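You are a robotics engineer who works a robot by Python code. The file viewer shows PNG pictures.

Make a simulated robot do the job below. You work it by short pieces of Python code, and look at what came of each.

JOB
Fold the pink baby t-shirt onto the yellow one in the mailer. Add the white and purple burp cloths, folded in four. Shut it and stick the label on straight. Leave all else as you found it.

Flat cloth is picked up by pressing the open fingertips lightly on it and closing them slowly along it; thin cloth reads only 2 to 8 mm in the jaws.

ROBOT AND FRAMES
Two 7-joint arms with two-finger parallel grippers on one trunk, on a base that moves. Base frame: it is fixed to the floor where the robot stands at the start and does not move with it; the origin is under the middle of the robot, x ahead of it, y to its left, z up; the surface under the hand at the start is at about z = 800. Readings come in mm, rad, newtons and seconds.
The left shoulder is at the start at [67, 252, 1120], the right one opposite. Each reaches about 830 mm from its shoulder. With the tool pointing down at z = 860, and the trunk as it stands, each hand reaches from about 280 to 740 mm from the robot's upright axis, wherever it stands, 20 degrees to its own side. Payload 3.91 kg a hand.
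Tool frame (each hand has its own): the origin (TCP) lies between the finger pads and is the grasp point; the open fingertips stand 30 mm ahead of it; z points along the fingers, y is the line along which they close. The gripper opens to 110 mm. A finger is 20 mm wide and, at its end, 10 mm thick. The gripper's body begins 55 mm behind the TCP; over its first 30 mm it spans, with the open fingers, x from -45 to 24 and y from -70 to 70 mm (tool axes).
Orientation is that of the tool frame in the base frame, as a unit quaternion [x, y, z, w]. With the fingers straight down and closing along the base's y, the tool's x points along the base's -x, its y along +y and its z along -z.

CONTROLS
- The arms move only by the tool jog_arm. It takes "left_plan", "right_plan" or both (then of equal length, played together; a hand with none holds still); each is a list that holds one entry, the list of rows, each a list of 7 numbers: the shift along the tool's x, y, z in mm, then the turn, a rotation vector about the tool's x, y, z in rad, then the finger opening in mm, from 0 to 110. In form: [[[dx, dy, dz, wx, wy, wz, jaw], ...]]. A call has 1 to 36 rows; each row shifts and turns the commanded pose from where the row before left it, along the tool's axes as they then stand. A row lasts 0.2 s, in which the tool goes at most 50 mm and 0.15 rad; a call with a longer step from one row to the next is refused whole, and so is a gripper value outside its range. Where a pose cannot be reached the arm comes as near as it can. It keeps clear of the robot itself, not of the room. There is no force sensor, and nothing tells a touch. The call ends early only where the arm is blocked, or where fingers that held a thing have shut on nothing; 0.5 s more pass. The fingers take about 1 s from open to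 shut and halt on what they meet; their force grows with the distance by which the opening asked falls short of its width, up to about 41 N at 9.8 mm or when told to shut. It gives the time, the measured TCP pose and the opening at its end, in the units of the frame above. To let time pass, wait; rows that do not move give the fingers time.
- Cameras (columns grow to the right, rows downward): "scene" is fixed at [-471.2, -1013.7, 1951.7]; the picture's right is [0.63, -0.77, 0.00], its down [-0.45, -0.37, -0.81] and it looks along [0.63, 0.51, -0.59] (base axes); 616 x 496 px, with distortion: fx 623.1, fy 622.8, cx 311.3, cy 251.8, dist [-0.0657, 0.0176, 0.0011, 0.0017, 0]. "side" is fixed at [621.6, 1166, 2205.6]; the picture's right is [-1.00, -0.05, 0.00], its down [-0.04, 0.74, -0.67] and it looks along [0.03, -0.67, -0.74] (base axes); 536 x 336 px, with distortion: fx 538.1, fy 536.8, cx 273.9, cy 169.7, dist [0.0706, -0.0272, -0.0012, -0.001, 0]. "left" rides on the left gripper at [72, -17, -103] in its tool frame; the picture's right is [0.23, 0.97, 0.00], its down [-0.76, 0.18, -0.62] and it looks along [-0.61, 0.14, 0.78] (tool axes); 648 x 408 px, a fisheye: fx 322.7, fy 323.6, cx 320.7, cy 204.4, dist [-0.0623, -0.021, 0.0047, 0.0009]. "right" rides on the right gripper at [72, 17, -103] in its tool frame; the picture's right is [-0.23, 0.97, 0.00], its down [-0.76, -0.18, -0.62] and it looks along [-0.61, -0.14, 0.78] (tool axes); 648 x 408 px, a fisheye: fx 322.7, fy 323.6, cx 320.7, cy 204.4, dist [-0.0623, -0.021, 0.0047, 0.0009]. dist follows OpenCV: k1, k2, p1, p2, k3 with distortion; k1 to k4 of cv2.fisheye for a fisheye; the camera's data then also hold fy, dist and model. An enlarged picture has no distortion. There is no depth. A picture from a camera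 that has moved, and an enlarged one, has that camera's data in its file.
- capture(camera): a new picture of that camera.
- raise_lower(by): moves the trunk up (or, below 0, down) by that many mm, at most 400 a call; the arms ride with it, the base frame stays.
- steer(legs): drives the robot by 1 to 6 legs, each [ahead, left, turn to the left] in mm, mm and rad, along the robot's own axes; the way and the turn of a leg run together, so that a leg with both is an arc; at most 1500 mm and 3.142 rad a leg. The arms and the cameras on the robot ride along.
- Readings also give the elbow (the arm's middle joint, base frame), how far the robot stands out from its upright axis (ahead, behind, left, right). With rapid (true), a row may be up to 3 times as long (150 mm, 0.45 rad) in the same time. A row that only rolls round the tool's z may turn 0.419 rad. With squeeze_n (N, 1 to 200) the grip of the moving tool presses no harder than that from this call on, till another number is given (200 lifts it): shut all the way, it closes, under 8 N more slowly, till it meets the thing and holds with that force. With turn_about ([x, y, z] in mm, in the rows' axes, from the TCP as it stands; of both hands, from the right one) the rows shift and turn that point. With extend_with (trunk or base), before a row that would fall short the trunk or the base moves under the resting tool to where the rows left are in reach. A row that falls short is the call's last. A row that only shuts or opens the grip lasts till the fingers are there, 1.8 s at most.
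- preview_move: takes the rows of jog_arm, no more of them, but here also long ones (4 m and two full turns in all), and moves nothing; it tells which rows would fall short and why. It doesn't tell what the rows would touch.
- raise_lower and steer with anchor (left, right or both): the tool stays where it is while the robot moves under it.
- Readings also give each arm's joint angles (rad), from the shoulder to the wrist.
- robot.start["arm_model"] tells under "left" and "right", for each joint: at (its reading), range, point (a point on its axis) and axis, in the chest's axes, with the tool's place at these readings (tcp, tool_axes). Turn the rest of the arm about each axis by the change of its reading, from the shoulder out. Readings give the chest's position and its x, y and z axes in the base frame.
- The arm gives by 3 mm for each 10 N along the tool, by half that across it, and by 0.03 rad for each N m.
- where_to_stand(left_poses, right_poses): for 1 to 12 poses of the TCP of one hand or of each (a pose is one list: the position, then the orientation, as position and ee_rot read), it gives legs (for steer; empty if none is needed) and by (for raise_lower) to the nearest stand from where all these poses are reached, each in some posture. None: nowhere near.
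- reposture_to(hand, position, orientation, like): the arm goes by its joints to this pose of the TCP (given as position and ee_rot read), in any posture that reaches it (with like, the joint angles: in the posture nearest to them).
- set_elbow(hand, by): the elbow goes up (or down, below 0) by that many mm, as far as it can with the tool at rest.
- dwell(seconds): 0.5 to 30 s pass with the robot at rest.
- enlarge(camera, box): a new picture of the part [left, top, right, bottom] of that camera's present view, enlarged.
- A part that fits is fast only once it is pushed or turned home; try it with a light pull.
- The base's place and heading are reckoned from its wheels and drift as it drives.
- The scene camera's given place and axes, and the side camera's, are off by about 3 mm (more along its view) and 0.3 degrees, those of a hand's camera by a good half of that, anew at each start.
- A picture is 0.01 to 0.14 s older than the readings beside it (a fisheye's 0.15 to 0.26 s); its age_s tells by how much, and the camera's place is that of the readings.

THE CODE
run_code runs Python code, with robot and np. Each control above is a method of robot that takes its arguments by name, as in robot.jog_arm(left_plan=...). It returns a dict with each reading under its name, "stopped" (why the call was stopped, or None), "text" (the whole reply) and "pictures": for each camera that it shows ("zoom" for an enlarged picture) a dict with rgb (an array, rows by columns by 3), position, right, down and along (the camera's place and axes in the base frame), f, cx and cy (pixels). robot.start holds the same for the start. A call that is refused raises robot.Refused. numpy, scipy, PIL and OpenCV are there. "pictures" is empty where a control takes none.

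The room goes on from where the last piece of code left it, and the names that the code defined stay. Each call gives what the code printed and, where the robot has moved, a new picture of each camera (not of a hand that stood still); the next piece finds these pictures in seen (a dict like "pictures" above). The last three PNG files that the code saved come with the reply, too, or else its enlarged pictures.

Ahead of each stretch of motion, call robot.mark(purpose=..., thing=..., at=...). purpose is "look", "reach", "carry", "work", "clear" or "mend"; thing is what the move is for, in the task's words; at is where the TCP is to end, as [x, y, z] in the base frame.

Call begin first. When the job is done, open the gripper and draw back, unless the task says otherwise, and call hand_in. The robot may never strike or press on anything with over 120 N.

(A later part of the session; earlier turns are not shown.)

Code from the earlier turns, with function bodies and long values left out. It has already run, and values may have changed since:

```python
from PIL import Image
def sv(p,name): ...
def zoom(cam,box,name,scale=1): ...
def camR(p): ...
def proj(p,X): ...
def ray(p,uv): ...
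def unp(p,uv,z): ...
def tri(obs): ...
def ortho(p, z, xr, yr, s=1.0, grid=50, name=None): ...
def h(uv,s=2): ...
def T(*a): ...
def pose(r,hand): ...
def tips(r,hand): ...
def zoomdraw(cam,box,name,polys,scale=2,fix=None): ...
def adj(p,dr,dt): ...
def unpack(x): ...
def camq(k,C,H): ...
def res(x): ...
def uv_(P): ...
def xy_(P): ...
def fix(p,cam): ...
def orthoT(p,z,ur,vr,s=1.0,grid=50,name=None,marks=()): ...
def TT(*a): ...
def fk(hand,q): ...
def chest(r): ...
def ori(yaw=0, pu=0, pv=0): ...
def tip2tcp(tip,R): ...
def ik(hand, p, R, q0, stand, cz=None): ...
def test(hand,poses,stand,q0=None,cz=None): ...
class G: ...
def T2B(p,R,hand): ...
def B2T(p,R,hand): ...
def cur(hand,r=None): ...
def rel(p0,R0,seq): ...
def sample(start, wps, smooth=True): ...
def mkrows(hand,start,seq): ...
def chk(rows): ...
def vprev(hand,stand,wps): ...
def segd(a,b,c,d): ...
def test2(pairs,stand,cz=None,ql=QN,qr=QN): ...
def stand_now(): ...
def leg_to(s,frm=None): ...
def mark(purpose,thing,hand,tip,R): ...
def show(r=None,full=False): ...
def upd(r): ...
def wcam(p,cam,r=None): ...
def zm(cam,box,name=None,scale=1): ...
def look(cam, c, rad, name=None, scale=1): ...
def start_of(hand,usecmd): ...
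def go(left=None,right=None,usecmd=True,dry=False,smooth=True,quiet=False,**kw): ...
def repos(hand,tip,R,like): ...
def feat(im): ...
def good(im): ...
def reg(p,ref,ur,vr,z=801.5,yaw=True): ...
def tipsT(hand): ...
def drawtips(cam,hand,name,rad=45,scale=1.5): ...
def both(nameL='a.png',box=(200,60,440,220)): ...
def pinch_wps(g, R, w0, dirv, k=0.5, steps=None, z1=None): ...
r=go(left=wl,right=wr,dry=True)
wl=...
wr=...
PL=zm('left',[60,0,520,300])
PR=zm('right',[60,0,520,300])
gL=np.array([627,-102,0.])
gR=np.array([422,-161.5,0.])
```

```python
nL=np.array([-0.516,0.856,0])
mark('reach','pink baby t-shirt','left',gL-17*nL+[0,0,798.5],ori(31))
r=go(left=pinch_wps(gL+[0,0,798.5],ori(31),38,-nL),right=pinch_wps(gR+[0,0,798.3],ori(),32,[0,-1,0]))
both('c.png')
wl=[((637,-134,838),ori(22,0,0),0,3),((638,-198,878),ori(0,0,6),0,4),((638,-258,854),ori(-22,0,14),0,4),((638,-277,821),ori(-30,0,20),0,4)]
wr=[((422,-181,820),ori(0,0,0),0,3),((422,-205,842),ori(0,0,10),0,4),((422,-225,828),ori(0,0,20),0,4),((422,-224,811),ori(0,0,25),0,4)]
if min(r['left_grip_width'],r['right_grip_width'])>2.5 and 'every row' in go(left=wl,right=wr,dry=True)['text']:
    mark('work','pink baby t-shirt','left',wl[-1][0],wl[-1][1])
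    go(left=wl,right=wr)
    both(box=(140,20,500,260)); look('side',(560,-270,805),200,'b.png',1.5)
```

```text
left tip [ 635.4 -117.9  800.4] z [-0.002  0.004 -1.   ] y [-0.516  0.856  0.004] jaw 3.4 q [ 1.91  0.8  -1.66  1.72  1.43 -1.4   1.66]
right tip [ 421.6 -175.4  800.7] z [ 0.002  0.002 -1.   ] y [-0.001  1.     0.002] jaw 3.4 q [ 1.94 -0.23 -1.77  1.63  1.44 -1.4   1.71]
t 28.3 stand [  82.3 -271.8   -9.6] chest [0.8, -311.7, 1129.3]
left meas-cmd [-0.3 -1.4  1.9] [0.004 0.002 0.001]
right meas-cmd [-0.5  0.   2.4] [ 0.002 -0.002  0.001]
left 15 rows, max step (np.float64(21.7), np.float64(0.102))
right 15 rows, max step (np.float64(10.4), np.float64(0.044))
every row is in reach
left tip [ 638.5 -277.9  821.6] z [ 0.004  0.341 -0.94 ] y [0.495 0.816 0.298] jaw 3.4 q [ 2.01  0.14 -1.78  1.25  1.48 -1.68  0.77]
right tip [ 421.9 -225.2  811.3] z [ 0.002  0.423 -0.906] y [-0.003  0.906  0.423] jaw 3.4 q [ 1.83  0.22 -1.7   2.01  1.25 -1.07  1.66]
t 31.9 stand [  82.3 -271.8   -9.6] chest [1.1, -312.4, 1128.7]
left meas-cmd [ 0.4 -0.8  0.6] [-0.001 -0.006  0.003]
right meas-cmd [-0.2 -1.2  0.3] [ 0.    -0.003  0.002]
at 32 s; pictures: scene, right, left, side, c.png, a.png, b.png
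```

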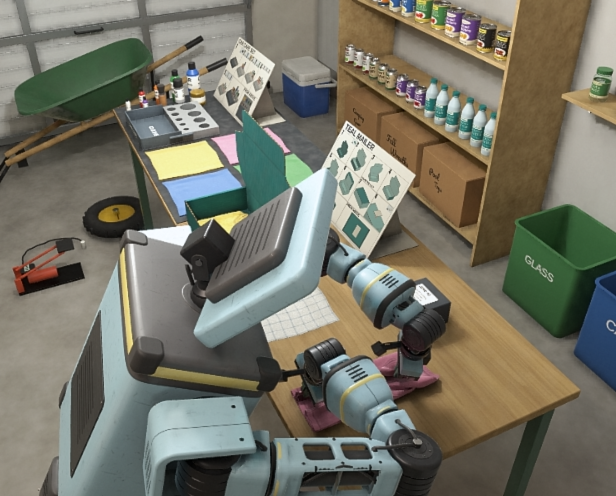

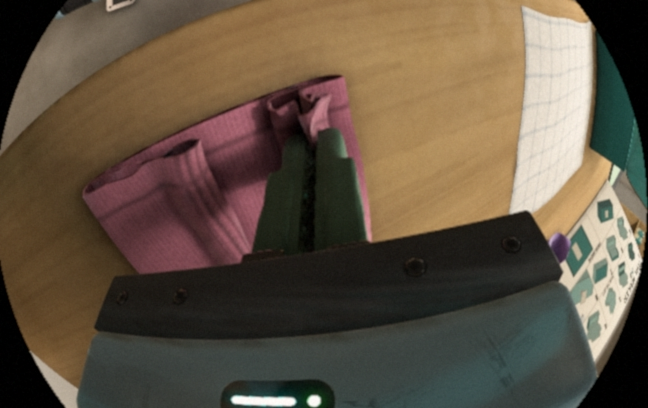

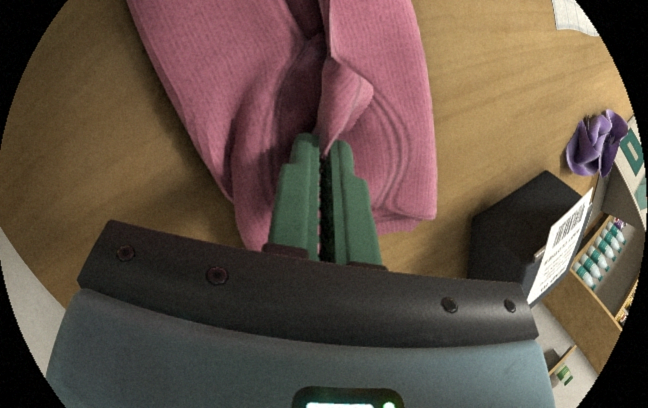

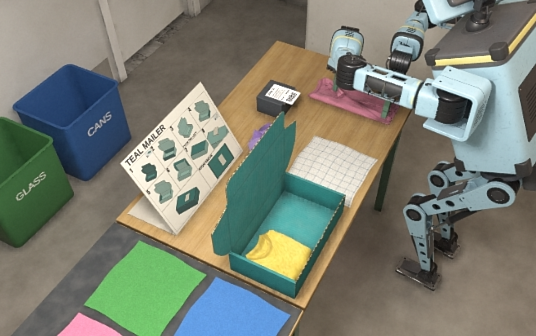

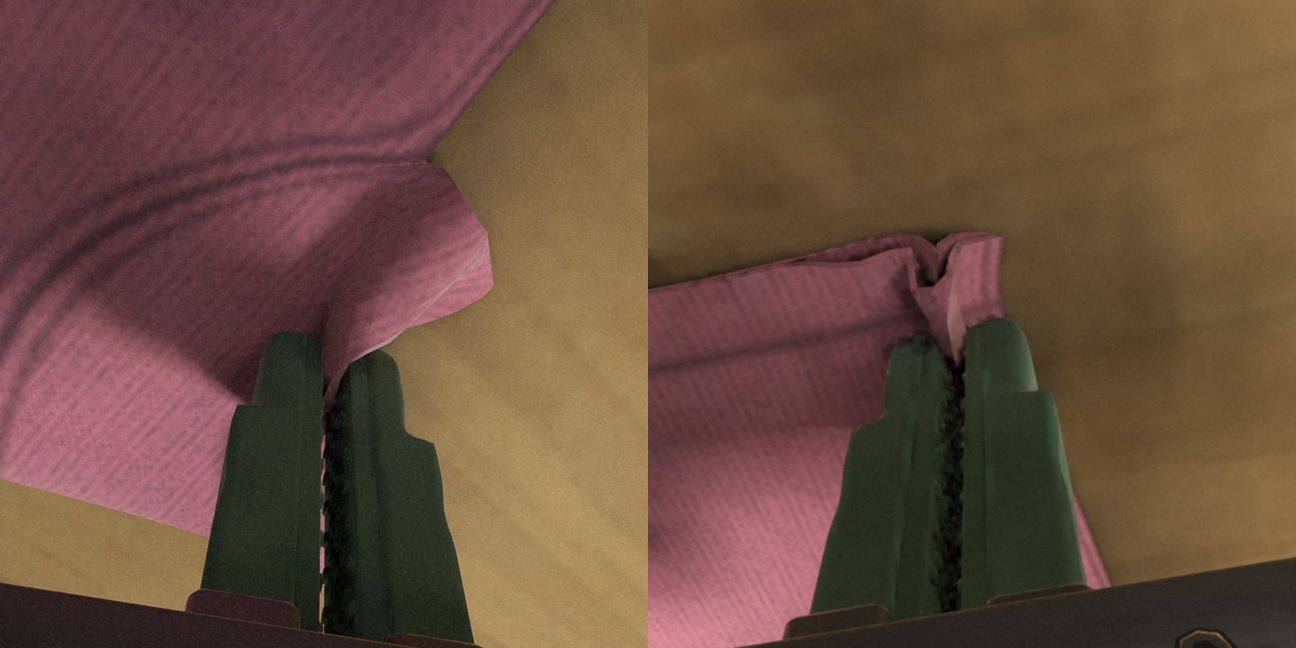

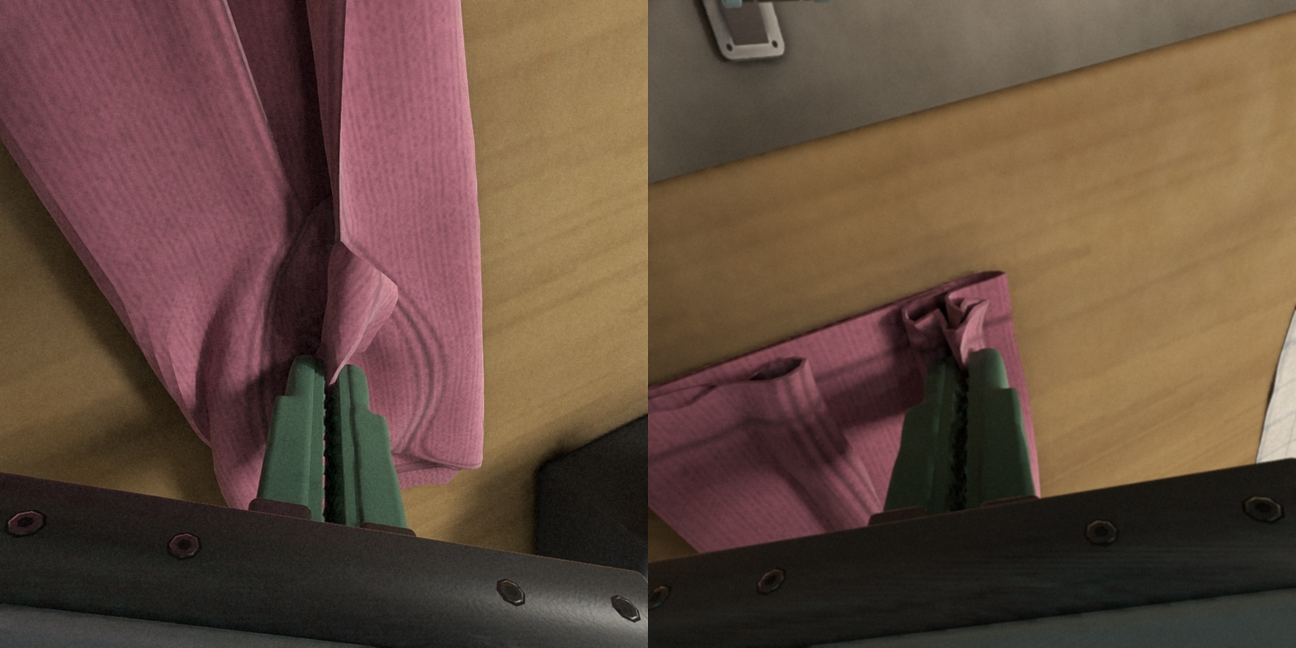

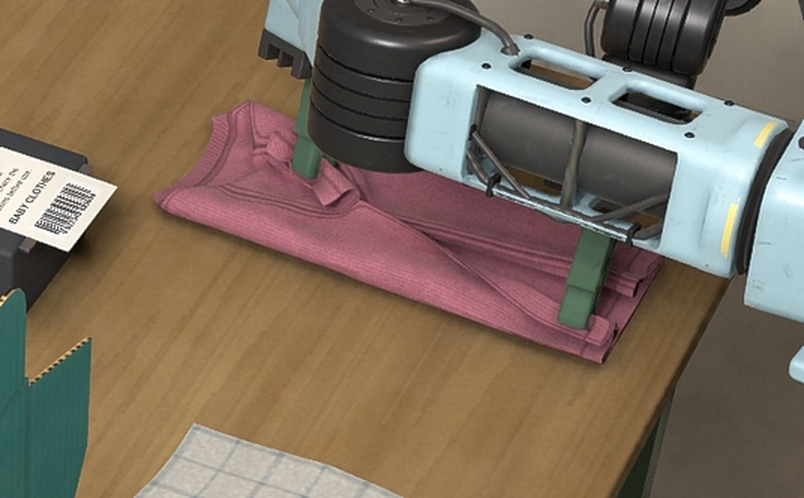

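```python
wl=[((638,-284,822),ori(-25,0,10),18,2),((638,-310,821),ori(-22,0,0),36,3),((636,-338,832),ori(-25),38,2),((590,-290,890),ori(-50,0,-5),38,4)]
wr=[((422,-230,812),ori(0,0,12),16,2),((422,-256,812),ori(0,0,-5),28,3),((422,-282,822),ori(0,0,-3),30,2),((415,-345,870),ori(30,0,8),36,4)]
r=go(left=wl,right=wr,dry=True)
if 'every row' in r['text']:
    mark('clear','pink baby t-shirt','left',wl[-1][0],wl[-1][1])
    go(left=wl,right=wr)
    PL=zm('left',[60,0,620,300]); PR=zm('right',[160,0,620,300])
    Image.fromarray(np.hstack([orthoT(p,806,(340,780),(-420,-120),2,20) for p in(PL,PR)])).save('a.png')
    look('side',(560,-270,805),200,'b.png',1.5); zm('right',[240,0,520,200],'c.png',1.5)
```

```text
left 11 rows, max step (np.float64(35.6), np.float64(0.111))
right 11 rows, max step (np.float64(24.2), np.float64(0.139))
every row is in reach
left tip [ 590.3 -290.9  890.4] z [ 0.001 -0.086 -0.996] y [ 0.769  0.637 -0.054] jaw 36.2 q [ 2.03  0.45 -1.56  1.72  1.55 -1.49  0.57]
right tip [ 414.7 -345.8  870.5] z [ 0.004  0.139 -0.99 ] y [-0.504  0.855  0.118] jaw 36.0 q [ 2.07  0.39 -1.68  2.2   1.5  -1.34  1.11]
t 34.6 stand [  82.3 -271.8   -9.6] chest [1.4, -312.4, 1129.9]
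left meas-cmd [ 0.2 -1.   0.4] [ 0.001 -0.002 -0.005]
right meas-cmd [-0.4 -0.8  0.5] [ 0.    -0.004  0.005]
at 35 s; pictures: scene, right, left, side, a.png, b.png, c.png
```

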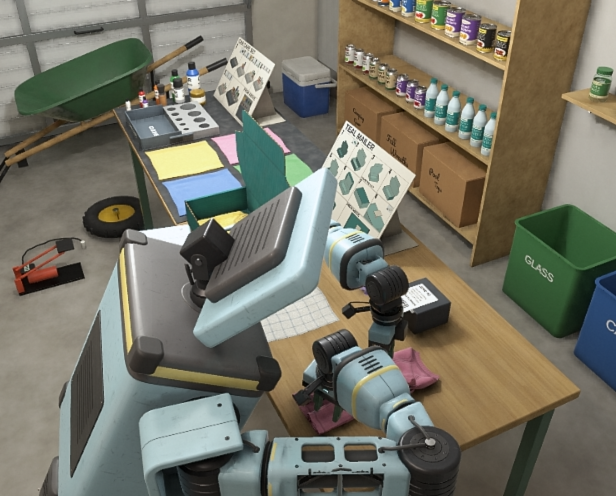

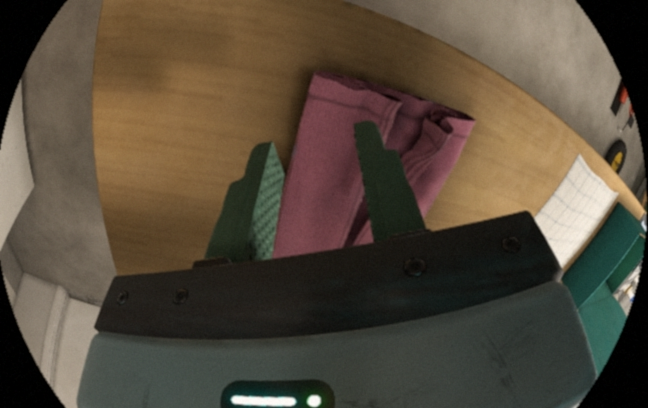

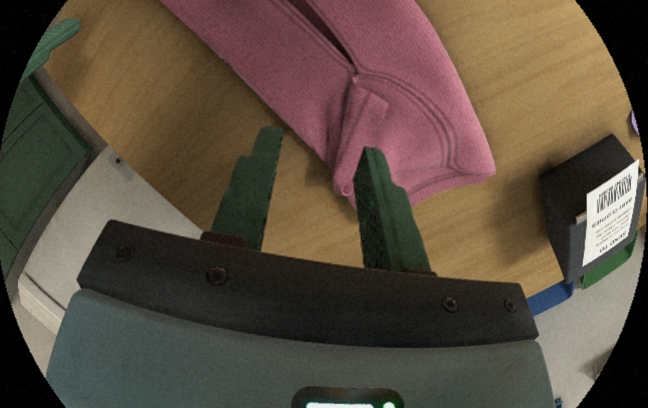

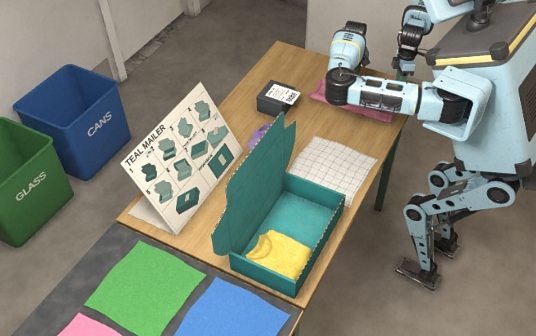

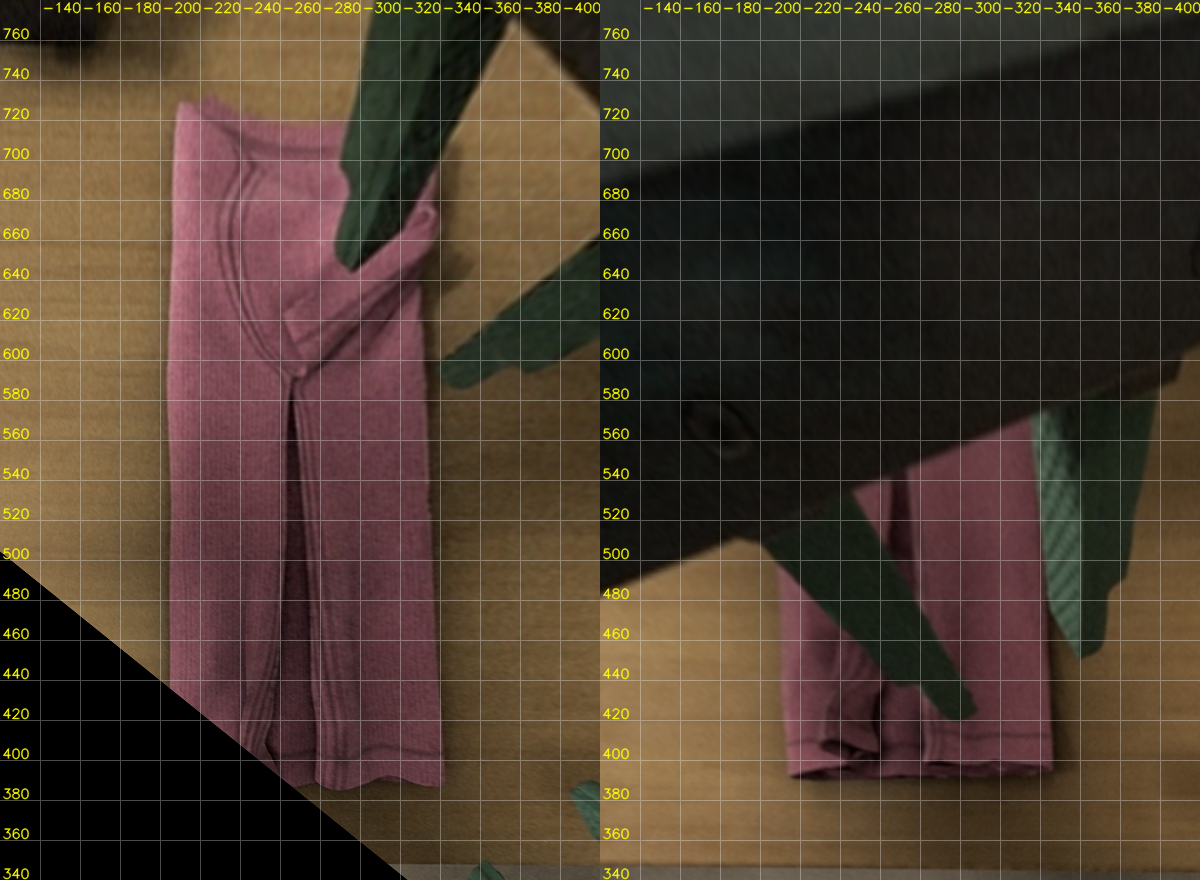

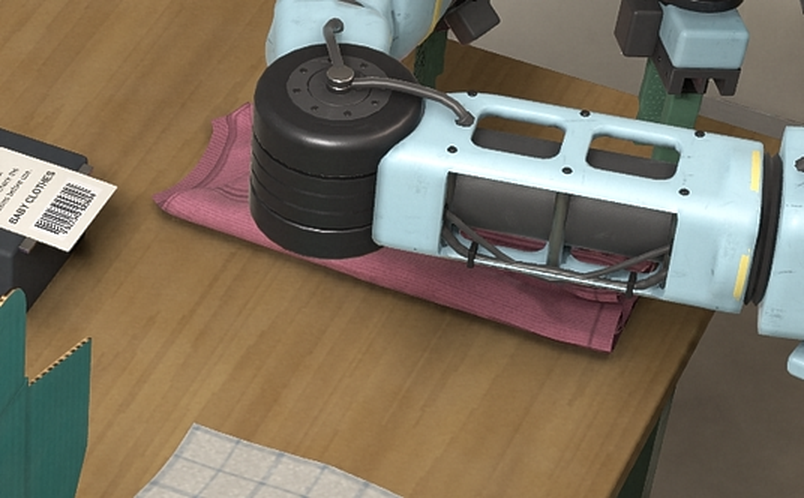

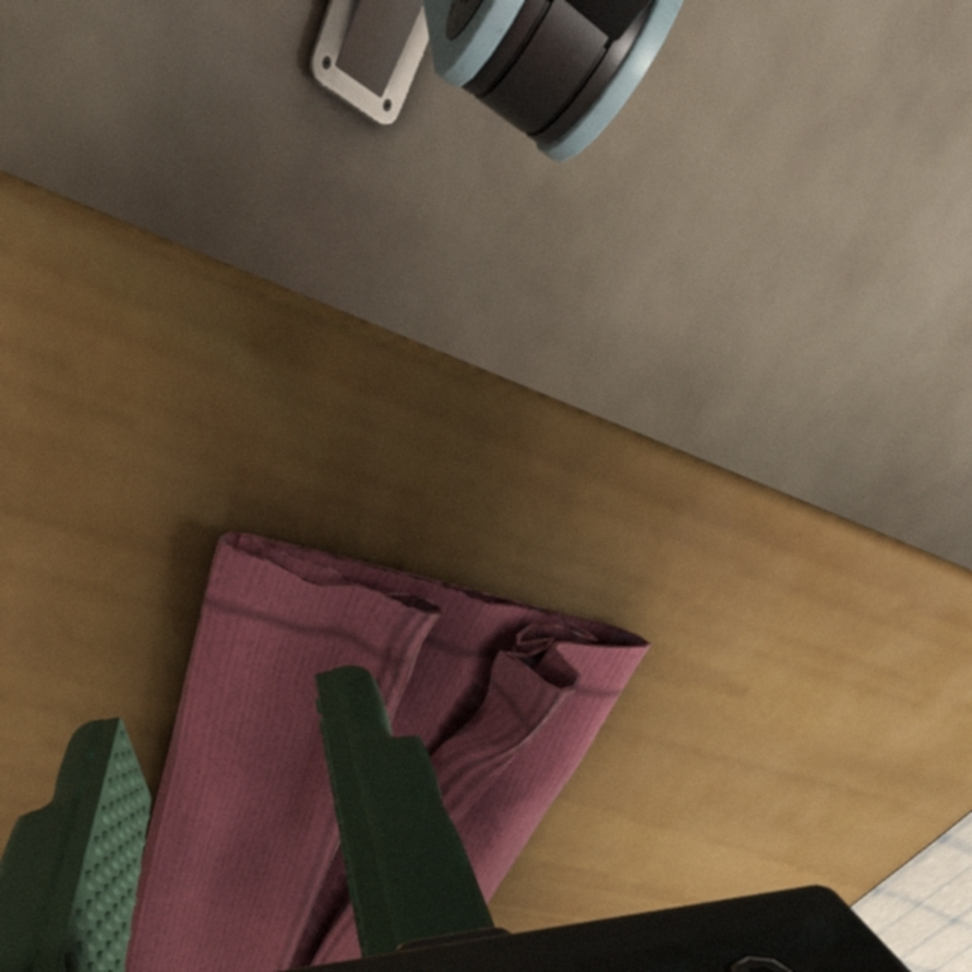

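```python
RL=ori(-90,0,-5); RR=ori(90,0,5)
wl=[((480,-215,885),ori(-78,0,-6),32,5),((411,-221,835),RL,30,5)]
wr=[((411,-345,860),ori(66,0,8),32,5),((411,-327,835),RR,30,5)]
r=go(left=wl+[((411,-221,800),RL,30,2),((560,-221,930),RL,30,6),((684,-221,828),ori(-90,-8,-5),30,6),((735,-221,828),RL,30,3)],right=wr+[((411,-327,800),RR,30,2),((560,-327,930),RR,30,6),((684,-327,828),ori(90,-8,5),30,6),((735,-327,828),RR,30,3)],dry=True)
```

```text
left 27 rows, max step (np.float64(45.3), np.float64(0.098))
right 27 rows, max step (np.float64(45.3), np.float64(0.126))
right hand would fall short: row 25, 26, 27 (row 25: the arm would meet the robot's body; short by 12.0 mm and 0.035 rad; no clear posture reaches the last pose from here; it does with the base 71.0 mm ahead and 71.0 to the left; it does with the tool turned by [0.175, -0.489, -0.035] rad about the base axes; with extend_with the robot looks for a place from which the rows are in reach)
at 35 s; pictures: scene, side
```

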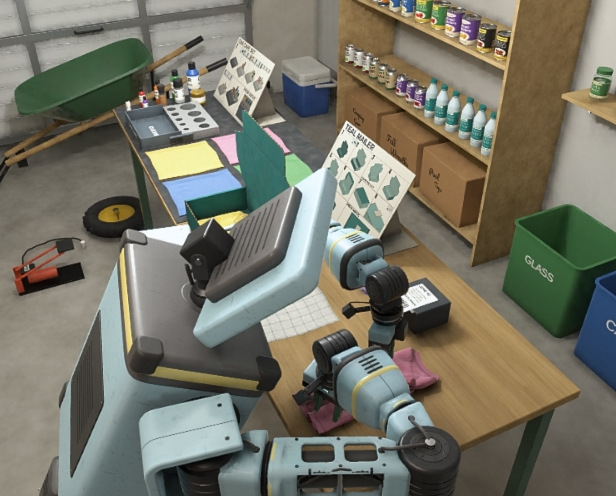

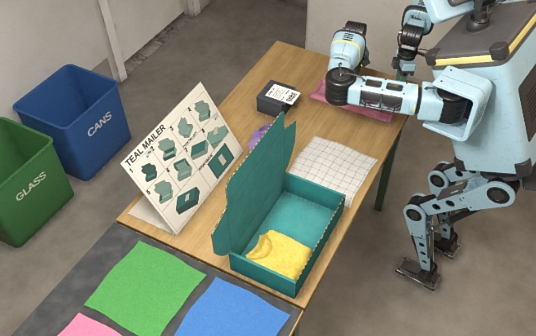

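```python
r=go(left=wl+[((411,-221,800),RL,30,2),((560,-221,930),RL,30,6),((684,-221,828),ori(-90,-3,-5),30,6),((735,-221,828),ori(-90,14,-5),30,3)],right=wr+[((411,-327,800),RR,30,2),((560,-327,930),RR,30,6),((684,-327,828),ori(90,-3,5),30,6),((735,-327,828),ori(90,14,5),30,3)],dry=True)
if 'every row' in r['text']:
    mark('reach','pink baby t-shirt','left',(411,-221,800),RL)
    go(left=wl,right=wr)
    PL,PR=both('b.png',(160,20,480,240))
    Image.fromarray(np.hstack([orthoT(p,806,(340,540),(-380,-170),3,20) for p in(PL,PR)])).save('a.png')
```

```text
left 27 rows, max step (np.float64(45.3), np.float64(0.099))
right 27 rows, max step (np.float64(45.3), np.float64(0.126))
every row is in reach
left tip [ 411.4 -222.2  835.4] z [-0.003 -0.086 -0.996] y [ 1.     0.001 -0.003] jaw 30.2 q [ 1.93  0.64 -1.7   2.42  1.31 -1.44  0.39]
right tip [ 410.7 -327.7  835.2] z [ 0.003  0.086 -0.996] y [-1.     0.    -0.003] jaw 30.0 q [ 2.06  0.28 -1.78  2.14  1.44 -1.31  0.13]
t 37.0 stand [  82.3 -271.8   -9.6] chest [1.2, -312.2, 1129.4]
left meas-cmd [ 0.5 -1.3  0.4] [0.001 0.003 0.001]
right meas-cmd [-0.4 -0.7  0.2] [-0.001 -0.003 -0.   ]
at 37 s; pictures: scene, right, left, side, b.png, a.png
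```

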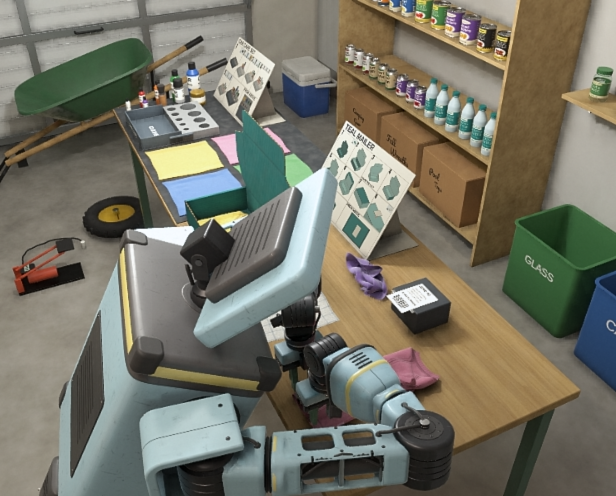

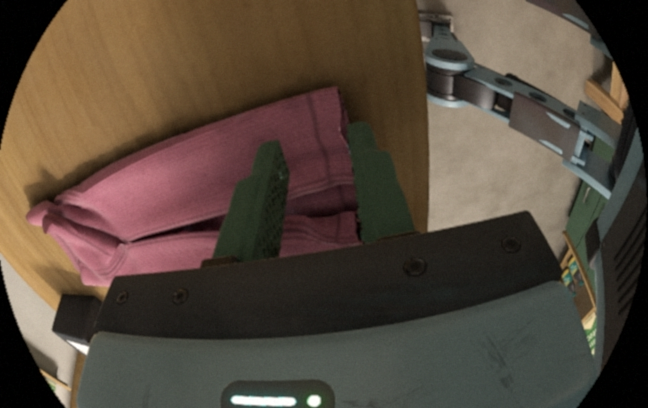

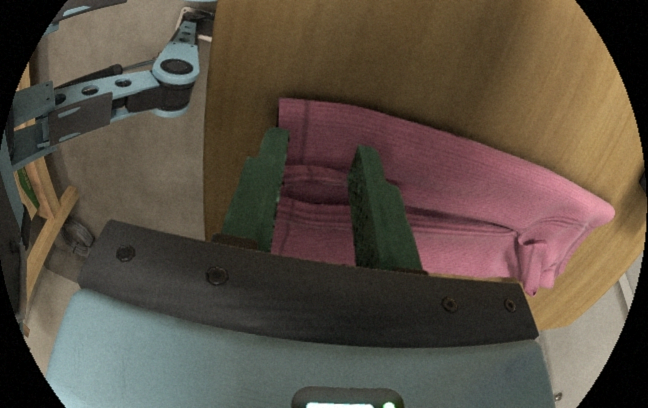

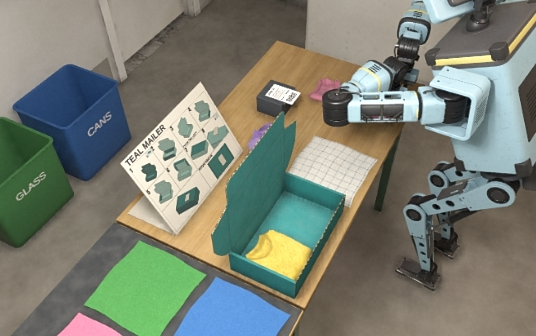

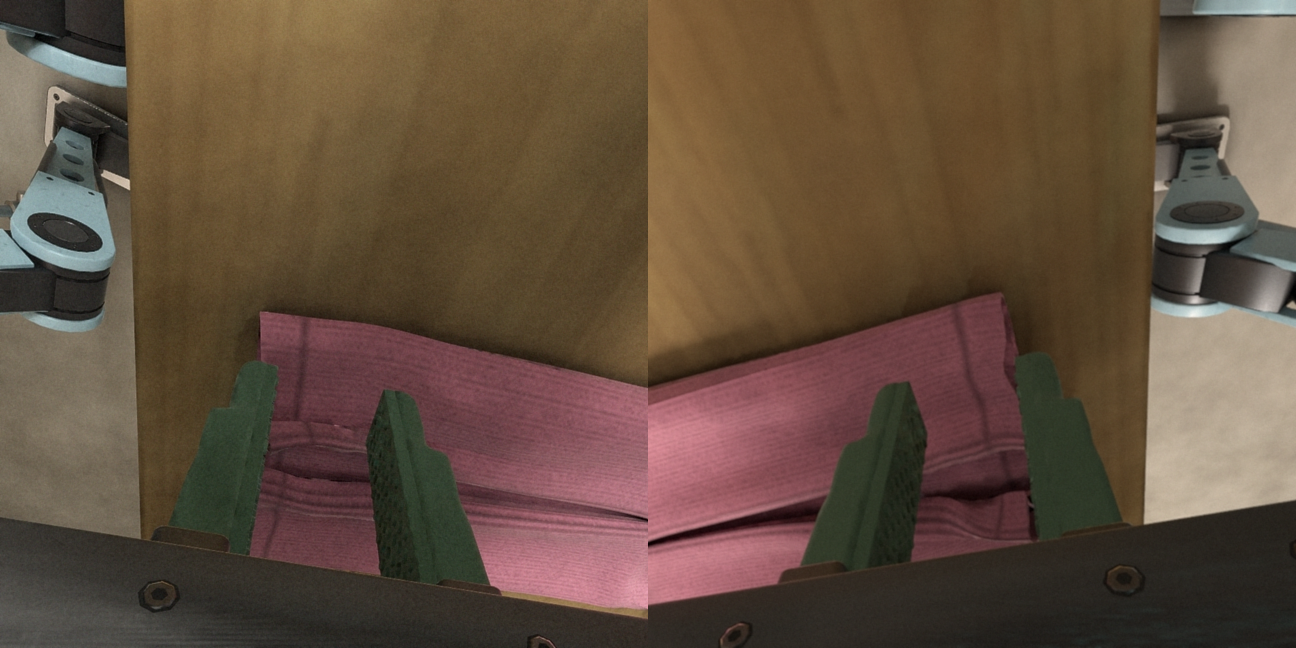

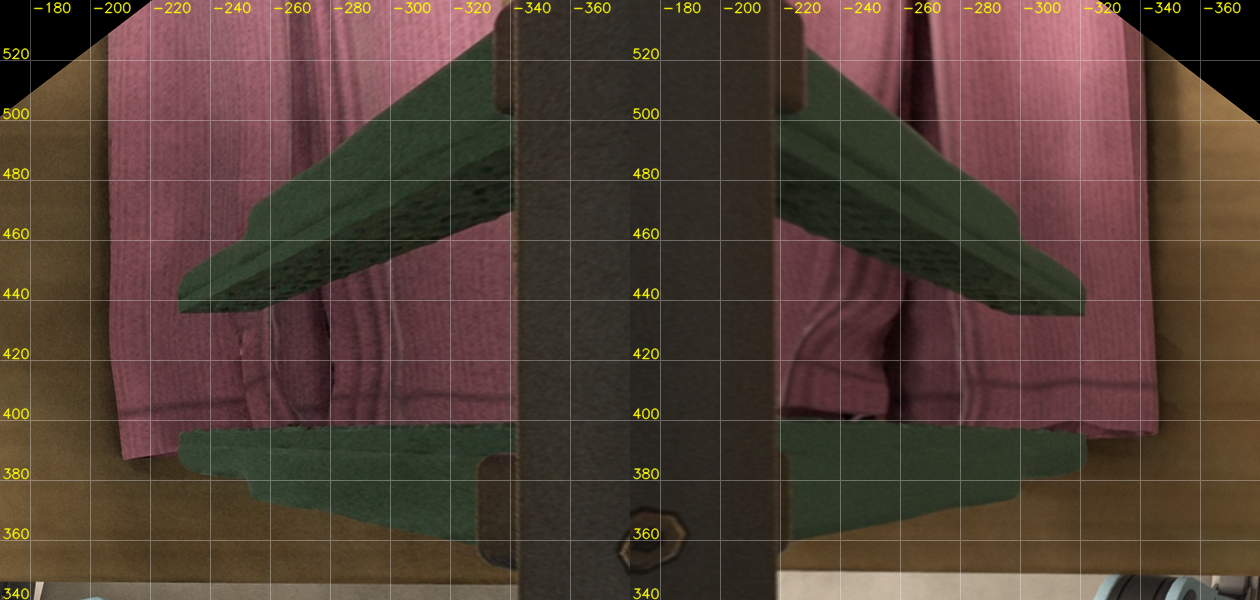

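```python
gL=np.array([409.5,-223,0.]); gR=np.array([416,-328,0.])
r=go(left=[(gL+[0,0,812],RL,30,2),(gL+[0,0,800.5],RL,30,3)],right=[(gR+[0,0,812],RR,30,2),(gR+[0,0,800.5],RR,30,3)])
both('b.png')
dz=[pose(r,hd)[0][2]-G.cmd[hd][0][2] for hd in('left','right')]
if min(dz)>1.2:
    go(left=pinch_wps(gL+[0,0,800.5],RL,30,[1,0,0]),right=pinch_wps(gR+[0,0,800.5],RR,30,[1,0,0]))
    both('a.png')
```

```text
left tip [ 409.5 -224.6  802.3] z [ 0.001 -0.088 -0.996] y [1.    0.001 0.001] jaw 30.5 q [ 1.87  0.63 -1.76  2.38  1.21 -1.4   0.39]
right tip [ 416.2 -328.5  802.5] z [ 0.005  0.087 -0.996] y [-1.     0.    -0.005] jaw 30.0 q [ 2.    0.28 -1.84  2.1   1.36 -1.27  0.11]
t 38.3 stand [  82.3 -271.8   -9.6] chest [0.6, -311.9, 1129.7]
left meas-cmd [-0.1 -1.5  1.8] [-0.001 -0.001  0.001]
right meas-cmd [-0.  -0.5  2. ] [-0.001 -0.005 -0.   ]
left tip [ 421.7 -223.9  802.1] z [ 0.003 -0.088 -0.996] y [ 1.    -0.002  0.004] jaw 2.2 q [ 1.88  0.64 -1.76  2.35  1.22 -1.39  0.35]
right tip [ 427.5 -328.1  802.4] z [-0.     0.093 -0.996] y [-1.    -0.003  0.   ] jaw 2.9 q [ 2.    0.28 -1.83  2.06  1.38 -1.27  0.06]
t 40.1 stand [  82.3 -271.8   -9.6] chest [0.5, -311.9, 1129.5]
left meas-cmd [-0.9 -0.8  1.6] [-0.    -0.004 -0.002]
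right meas-cmd [-1.5 -0.3  1.9] [0.005 0.    0.003]
at 40 s; pictures: scene, right, left, side, b.png, a.png
```

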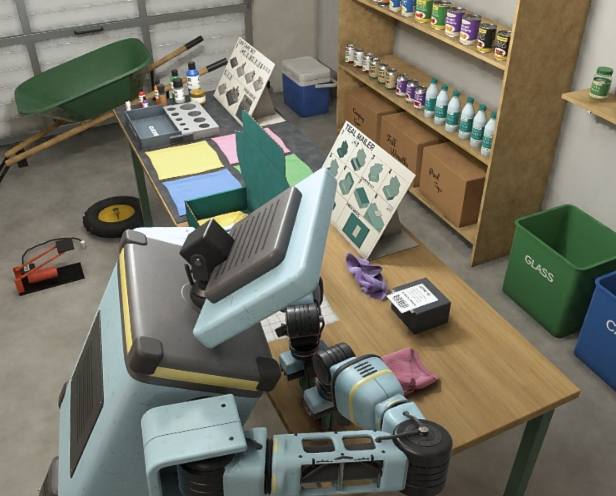

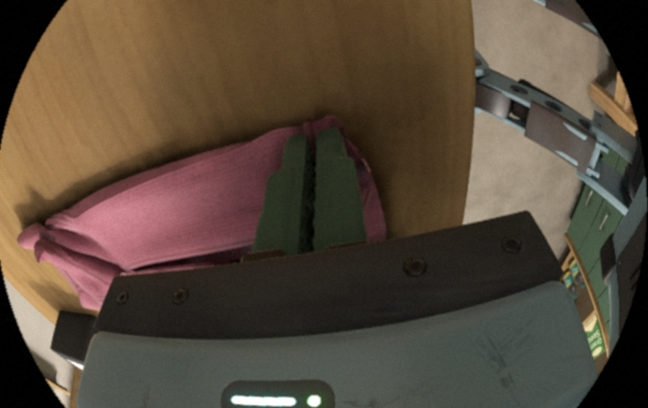

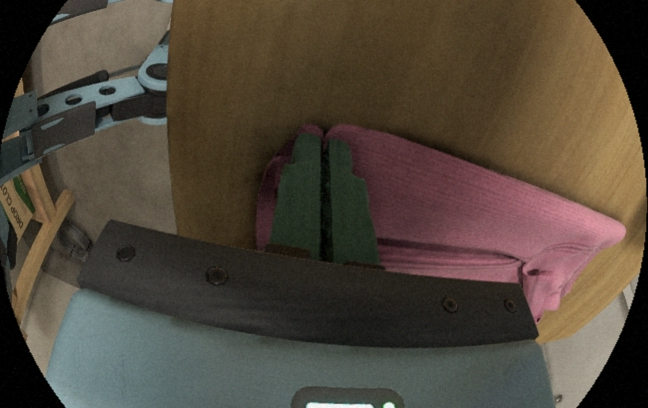

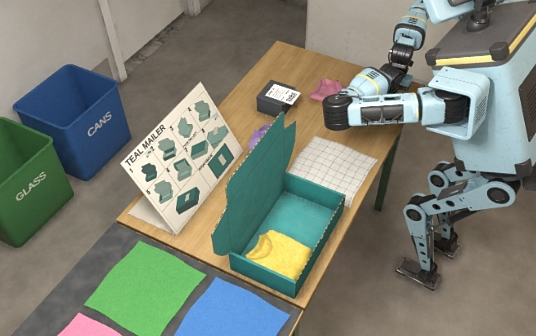

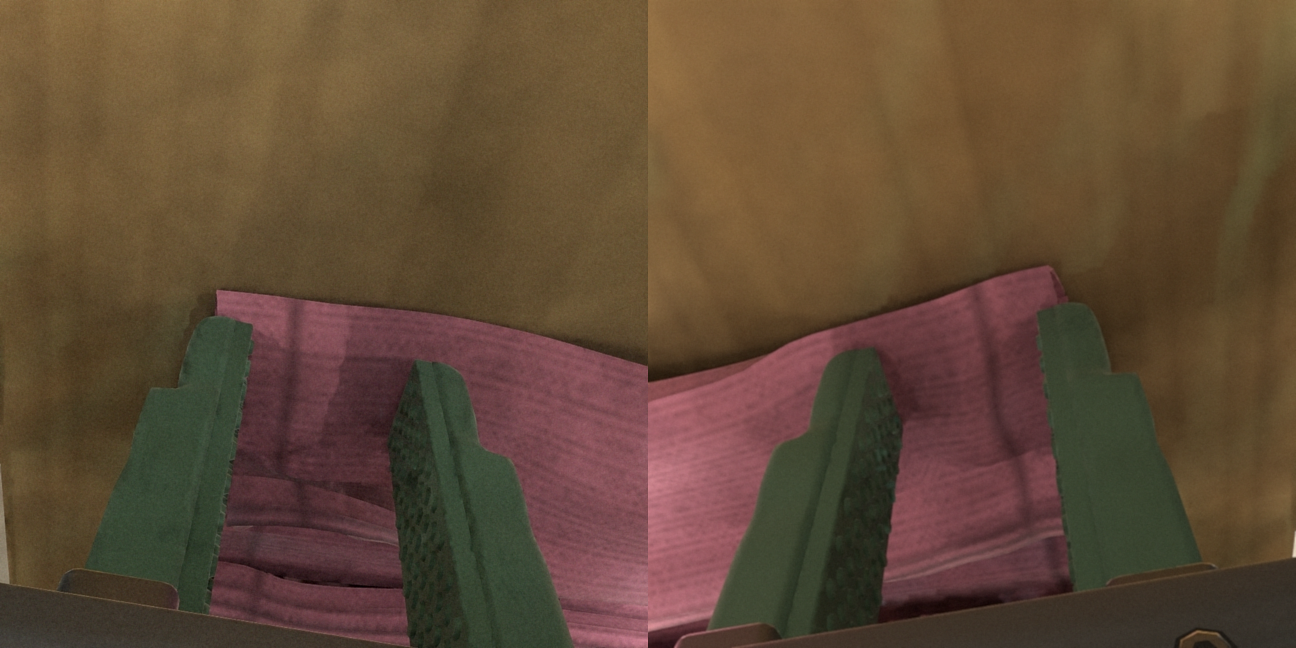

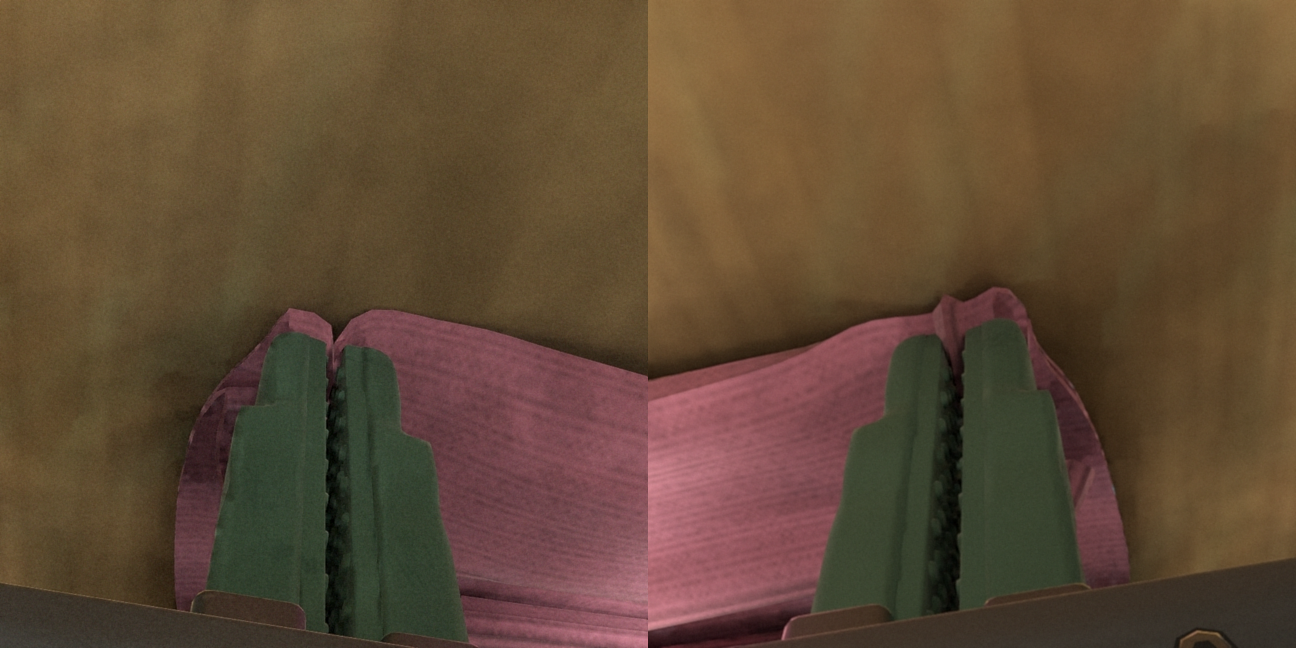

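```python
mark('work','pink baby t-shirt','left',(684,-221,828),RL)
go(left=[((430,-222,830),RL,0,3),((460,-221,878),RL,0,3)],right=[((436,-329,830),RR,0,3),((466,-330,878),RR,0,3)])
both('a.png',(160,20,480,240)); look('side',(500,-270,840),140,'b.png',1.5); look('scene',(480,-270,840),140,'c.png',1.5);
```

```text
left tip [ 460.3 -221.5  877.3] z [ 0.004 -0.087 -0.996] y [1.    0.003 0.003] jaw 2.2 q [ 2.02  0.68 -1.61  2.3   1.48 -1.46  0.22]
right tip [ 466.  -330.6  878. ] z [-0.     0.093 -0.996] y [-1.    -0.001  0.   ] jaw 2.9 q [ 2.12  0.3  -1.7   1.98  1.59 -1.35 -0.06]
t 42.5 stand [  82.3 -271.8   -9.6] chest [1.0, -312.0, 1130.0]
left meas-cmd [ 0.2 -0.5 -0.7] [-0.    -0.003  0.003]
right meas-cmd [ 0.  -0.7  0. ] [0.005 0.    0.001]
at 43 s; pictures: scene, right, left, side, a.png, b.png, c.png
```

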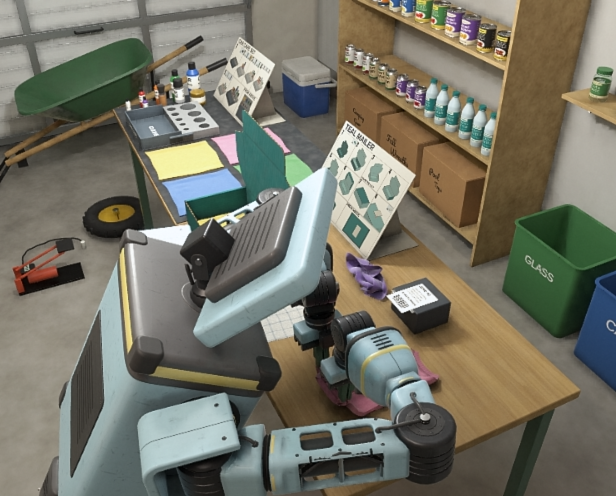

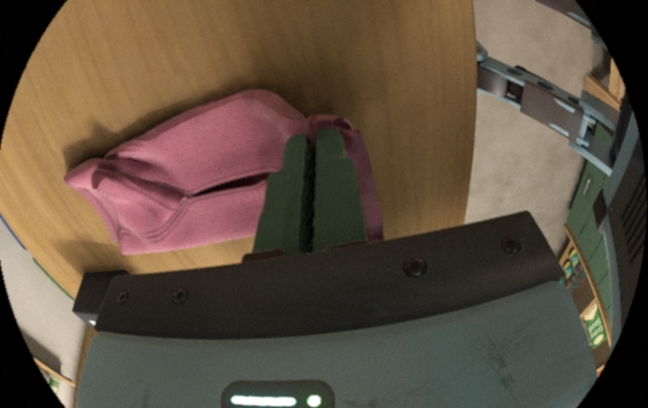

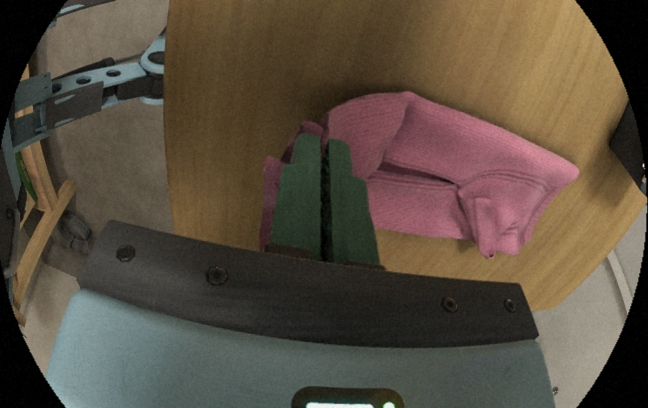

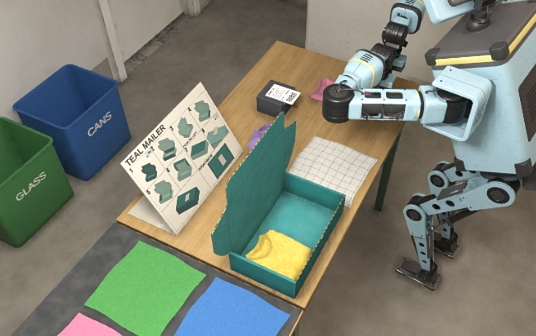

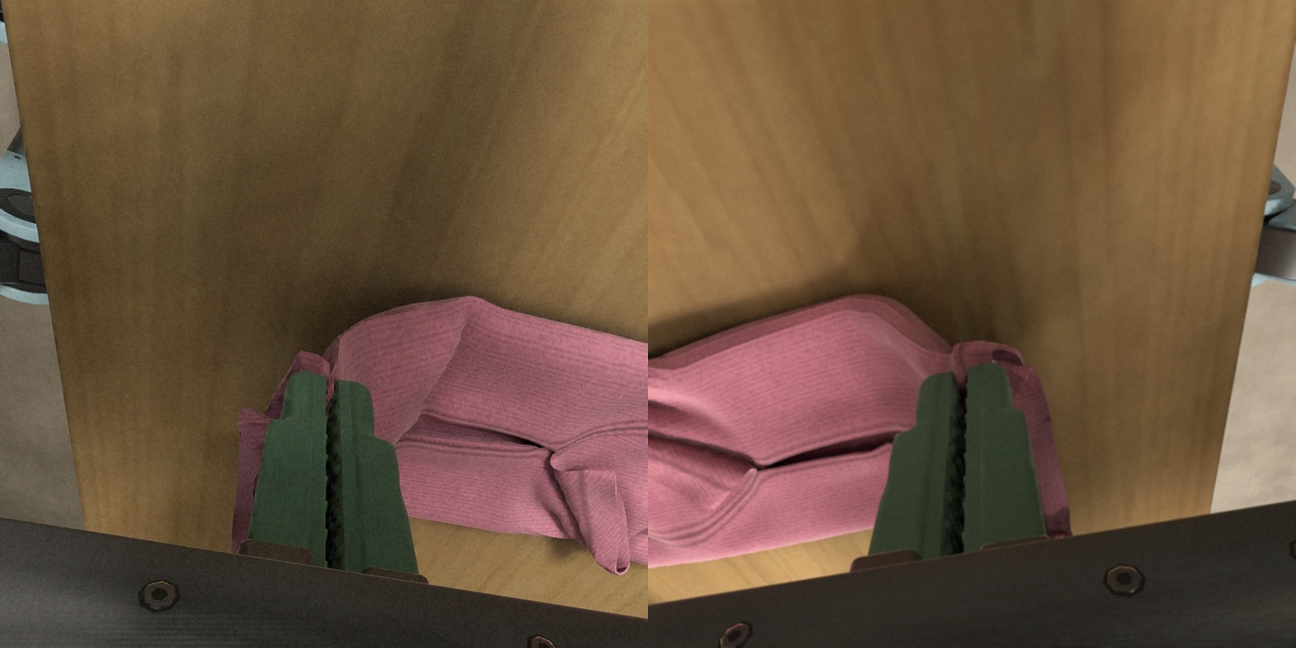

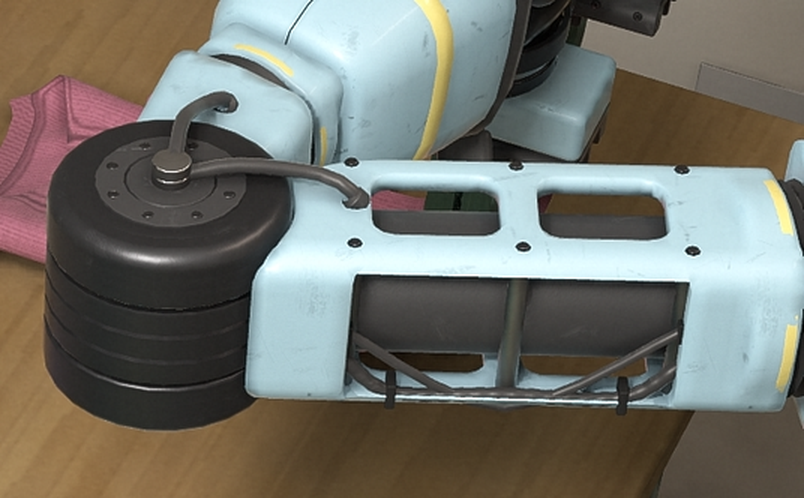

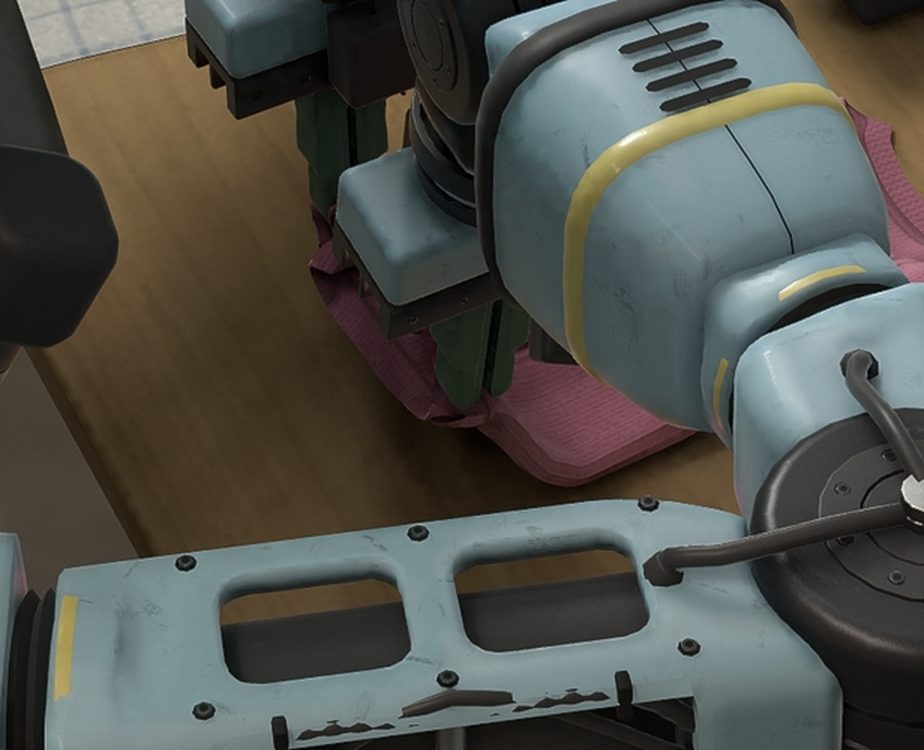

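```python
path=[(505,912,0,3),(560,926,0,3),(622,908,-2,3),(670,864,-3,3),(688,829,-3,3)]
wl=[((u,-220,z),ori(-90,pu,-5),0,n) for u,z,pu,n in path]
wr=[((u+2,-327,z),ori(90,pu,5),0,n) for u,z,pu,n in path]
if 'every row' in go(left=wl,right=wr,dry=True)['text']:
    go(left=wl,right=wr)
    PL,PR=both('b.png',(100,0,540,260))
    Image.fromarray(np.hstack([orthoT(p,812,(500,780),(-400,-150),3,20) for p in(PL,PR)])).save('a.png'); look('side',(640,-270,820),140,'c.png',1.5)
```

```text
left 15 rows, max step (np.float64(23.9), np.float64(0.012))
right 15 rows, max step (np.float64(23.9), np.float64(0.012))
every row is in reach
left tip [ 688.3 -221.2  829.8] z [-0.045 -0.082 -0.996] y [ 0.999 -0.002 -0.045] jaw 2.2 q [ 1.96  0.49 -1.61  1.35  1.58 -1.41 -0.55]
right tip [ 689.5 -327.2  829.2] z [-0.048  0.088 -0.995] y [-0.999 -0.003  0.048] jaw 2.9 q [ 1.96 -0.15 -1.65  0.66  1.66 -1.44 -0.94]
t 46.6 stand [  82.3 -271.8   -9.6] chest [1.1, -312.2, 1129.2]
left meas-cmd [ 0.1 -1.3  0.9] [ 0.005 -0.007  0.002]
right meas-cmd [-0.6 -0.3  0.2] [ 0.001 -0.004 -0.001]
at 47 s; pictures: scene, right, left, side, b.png, a.png, c.png
```

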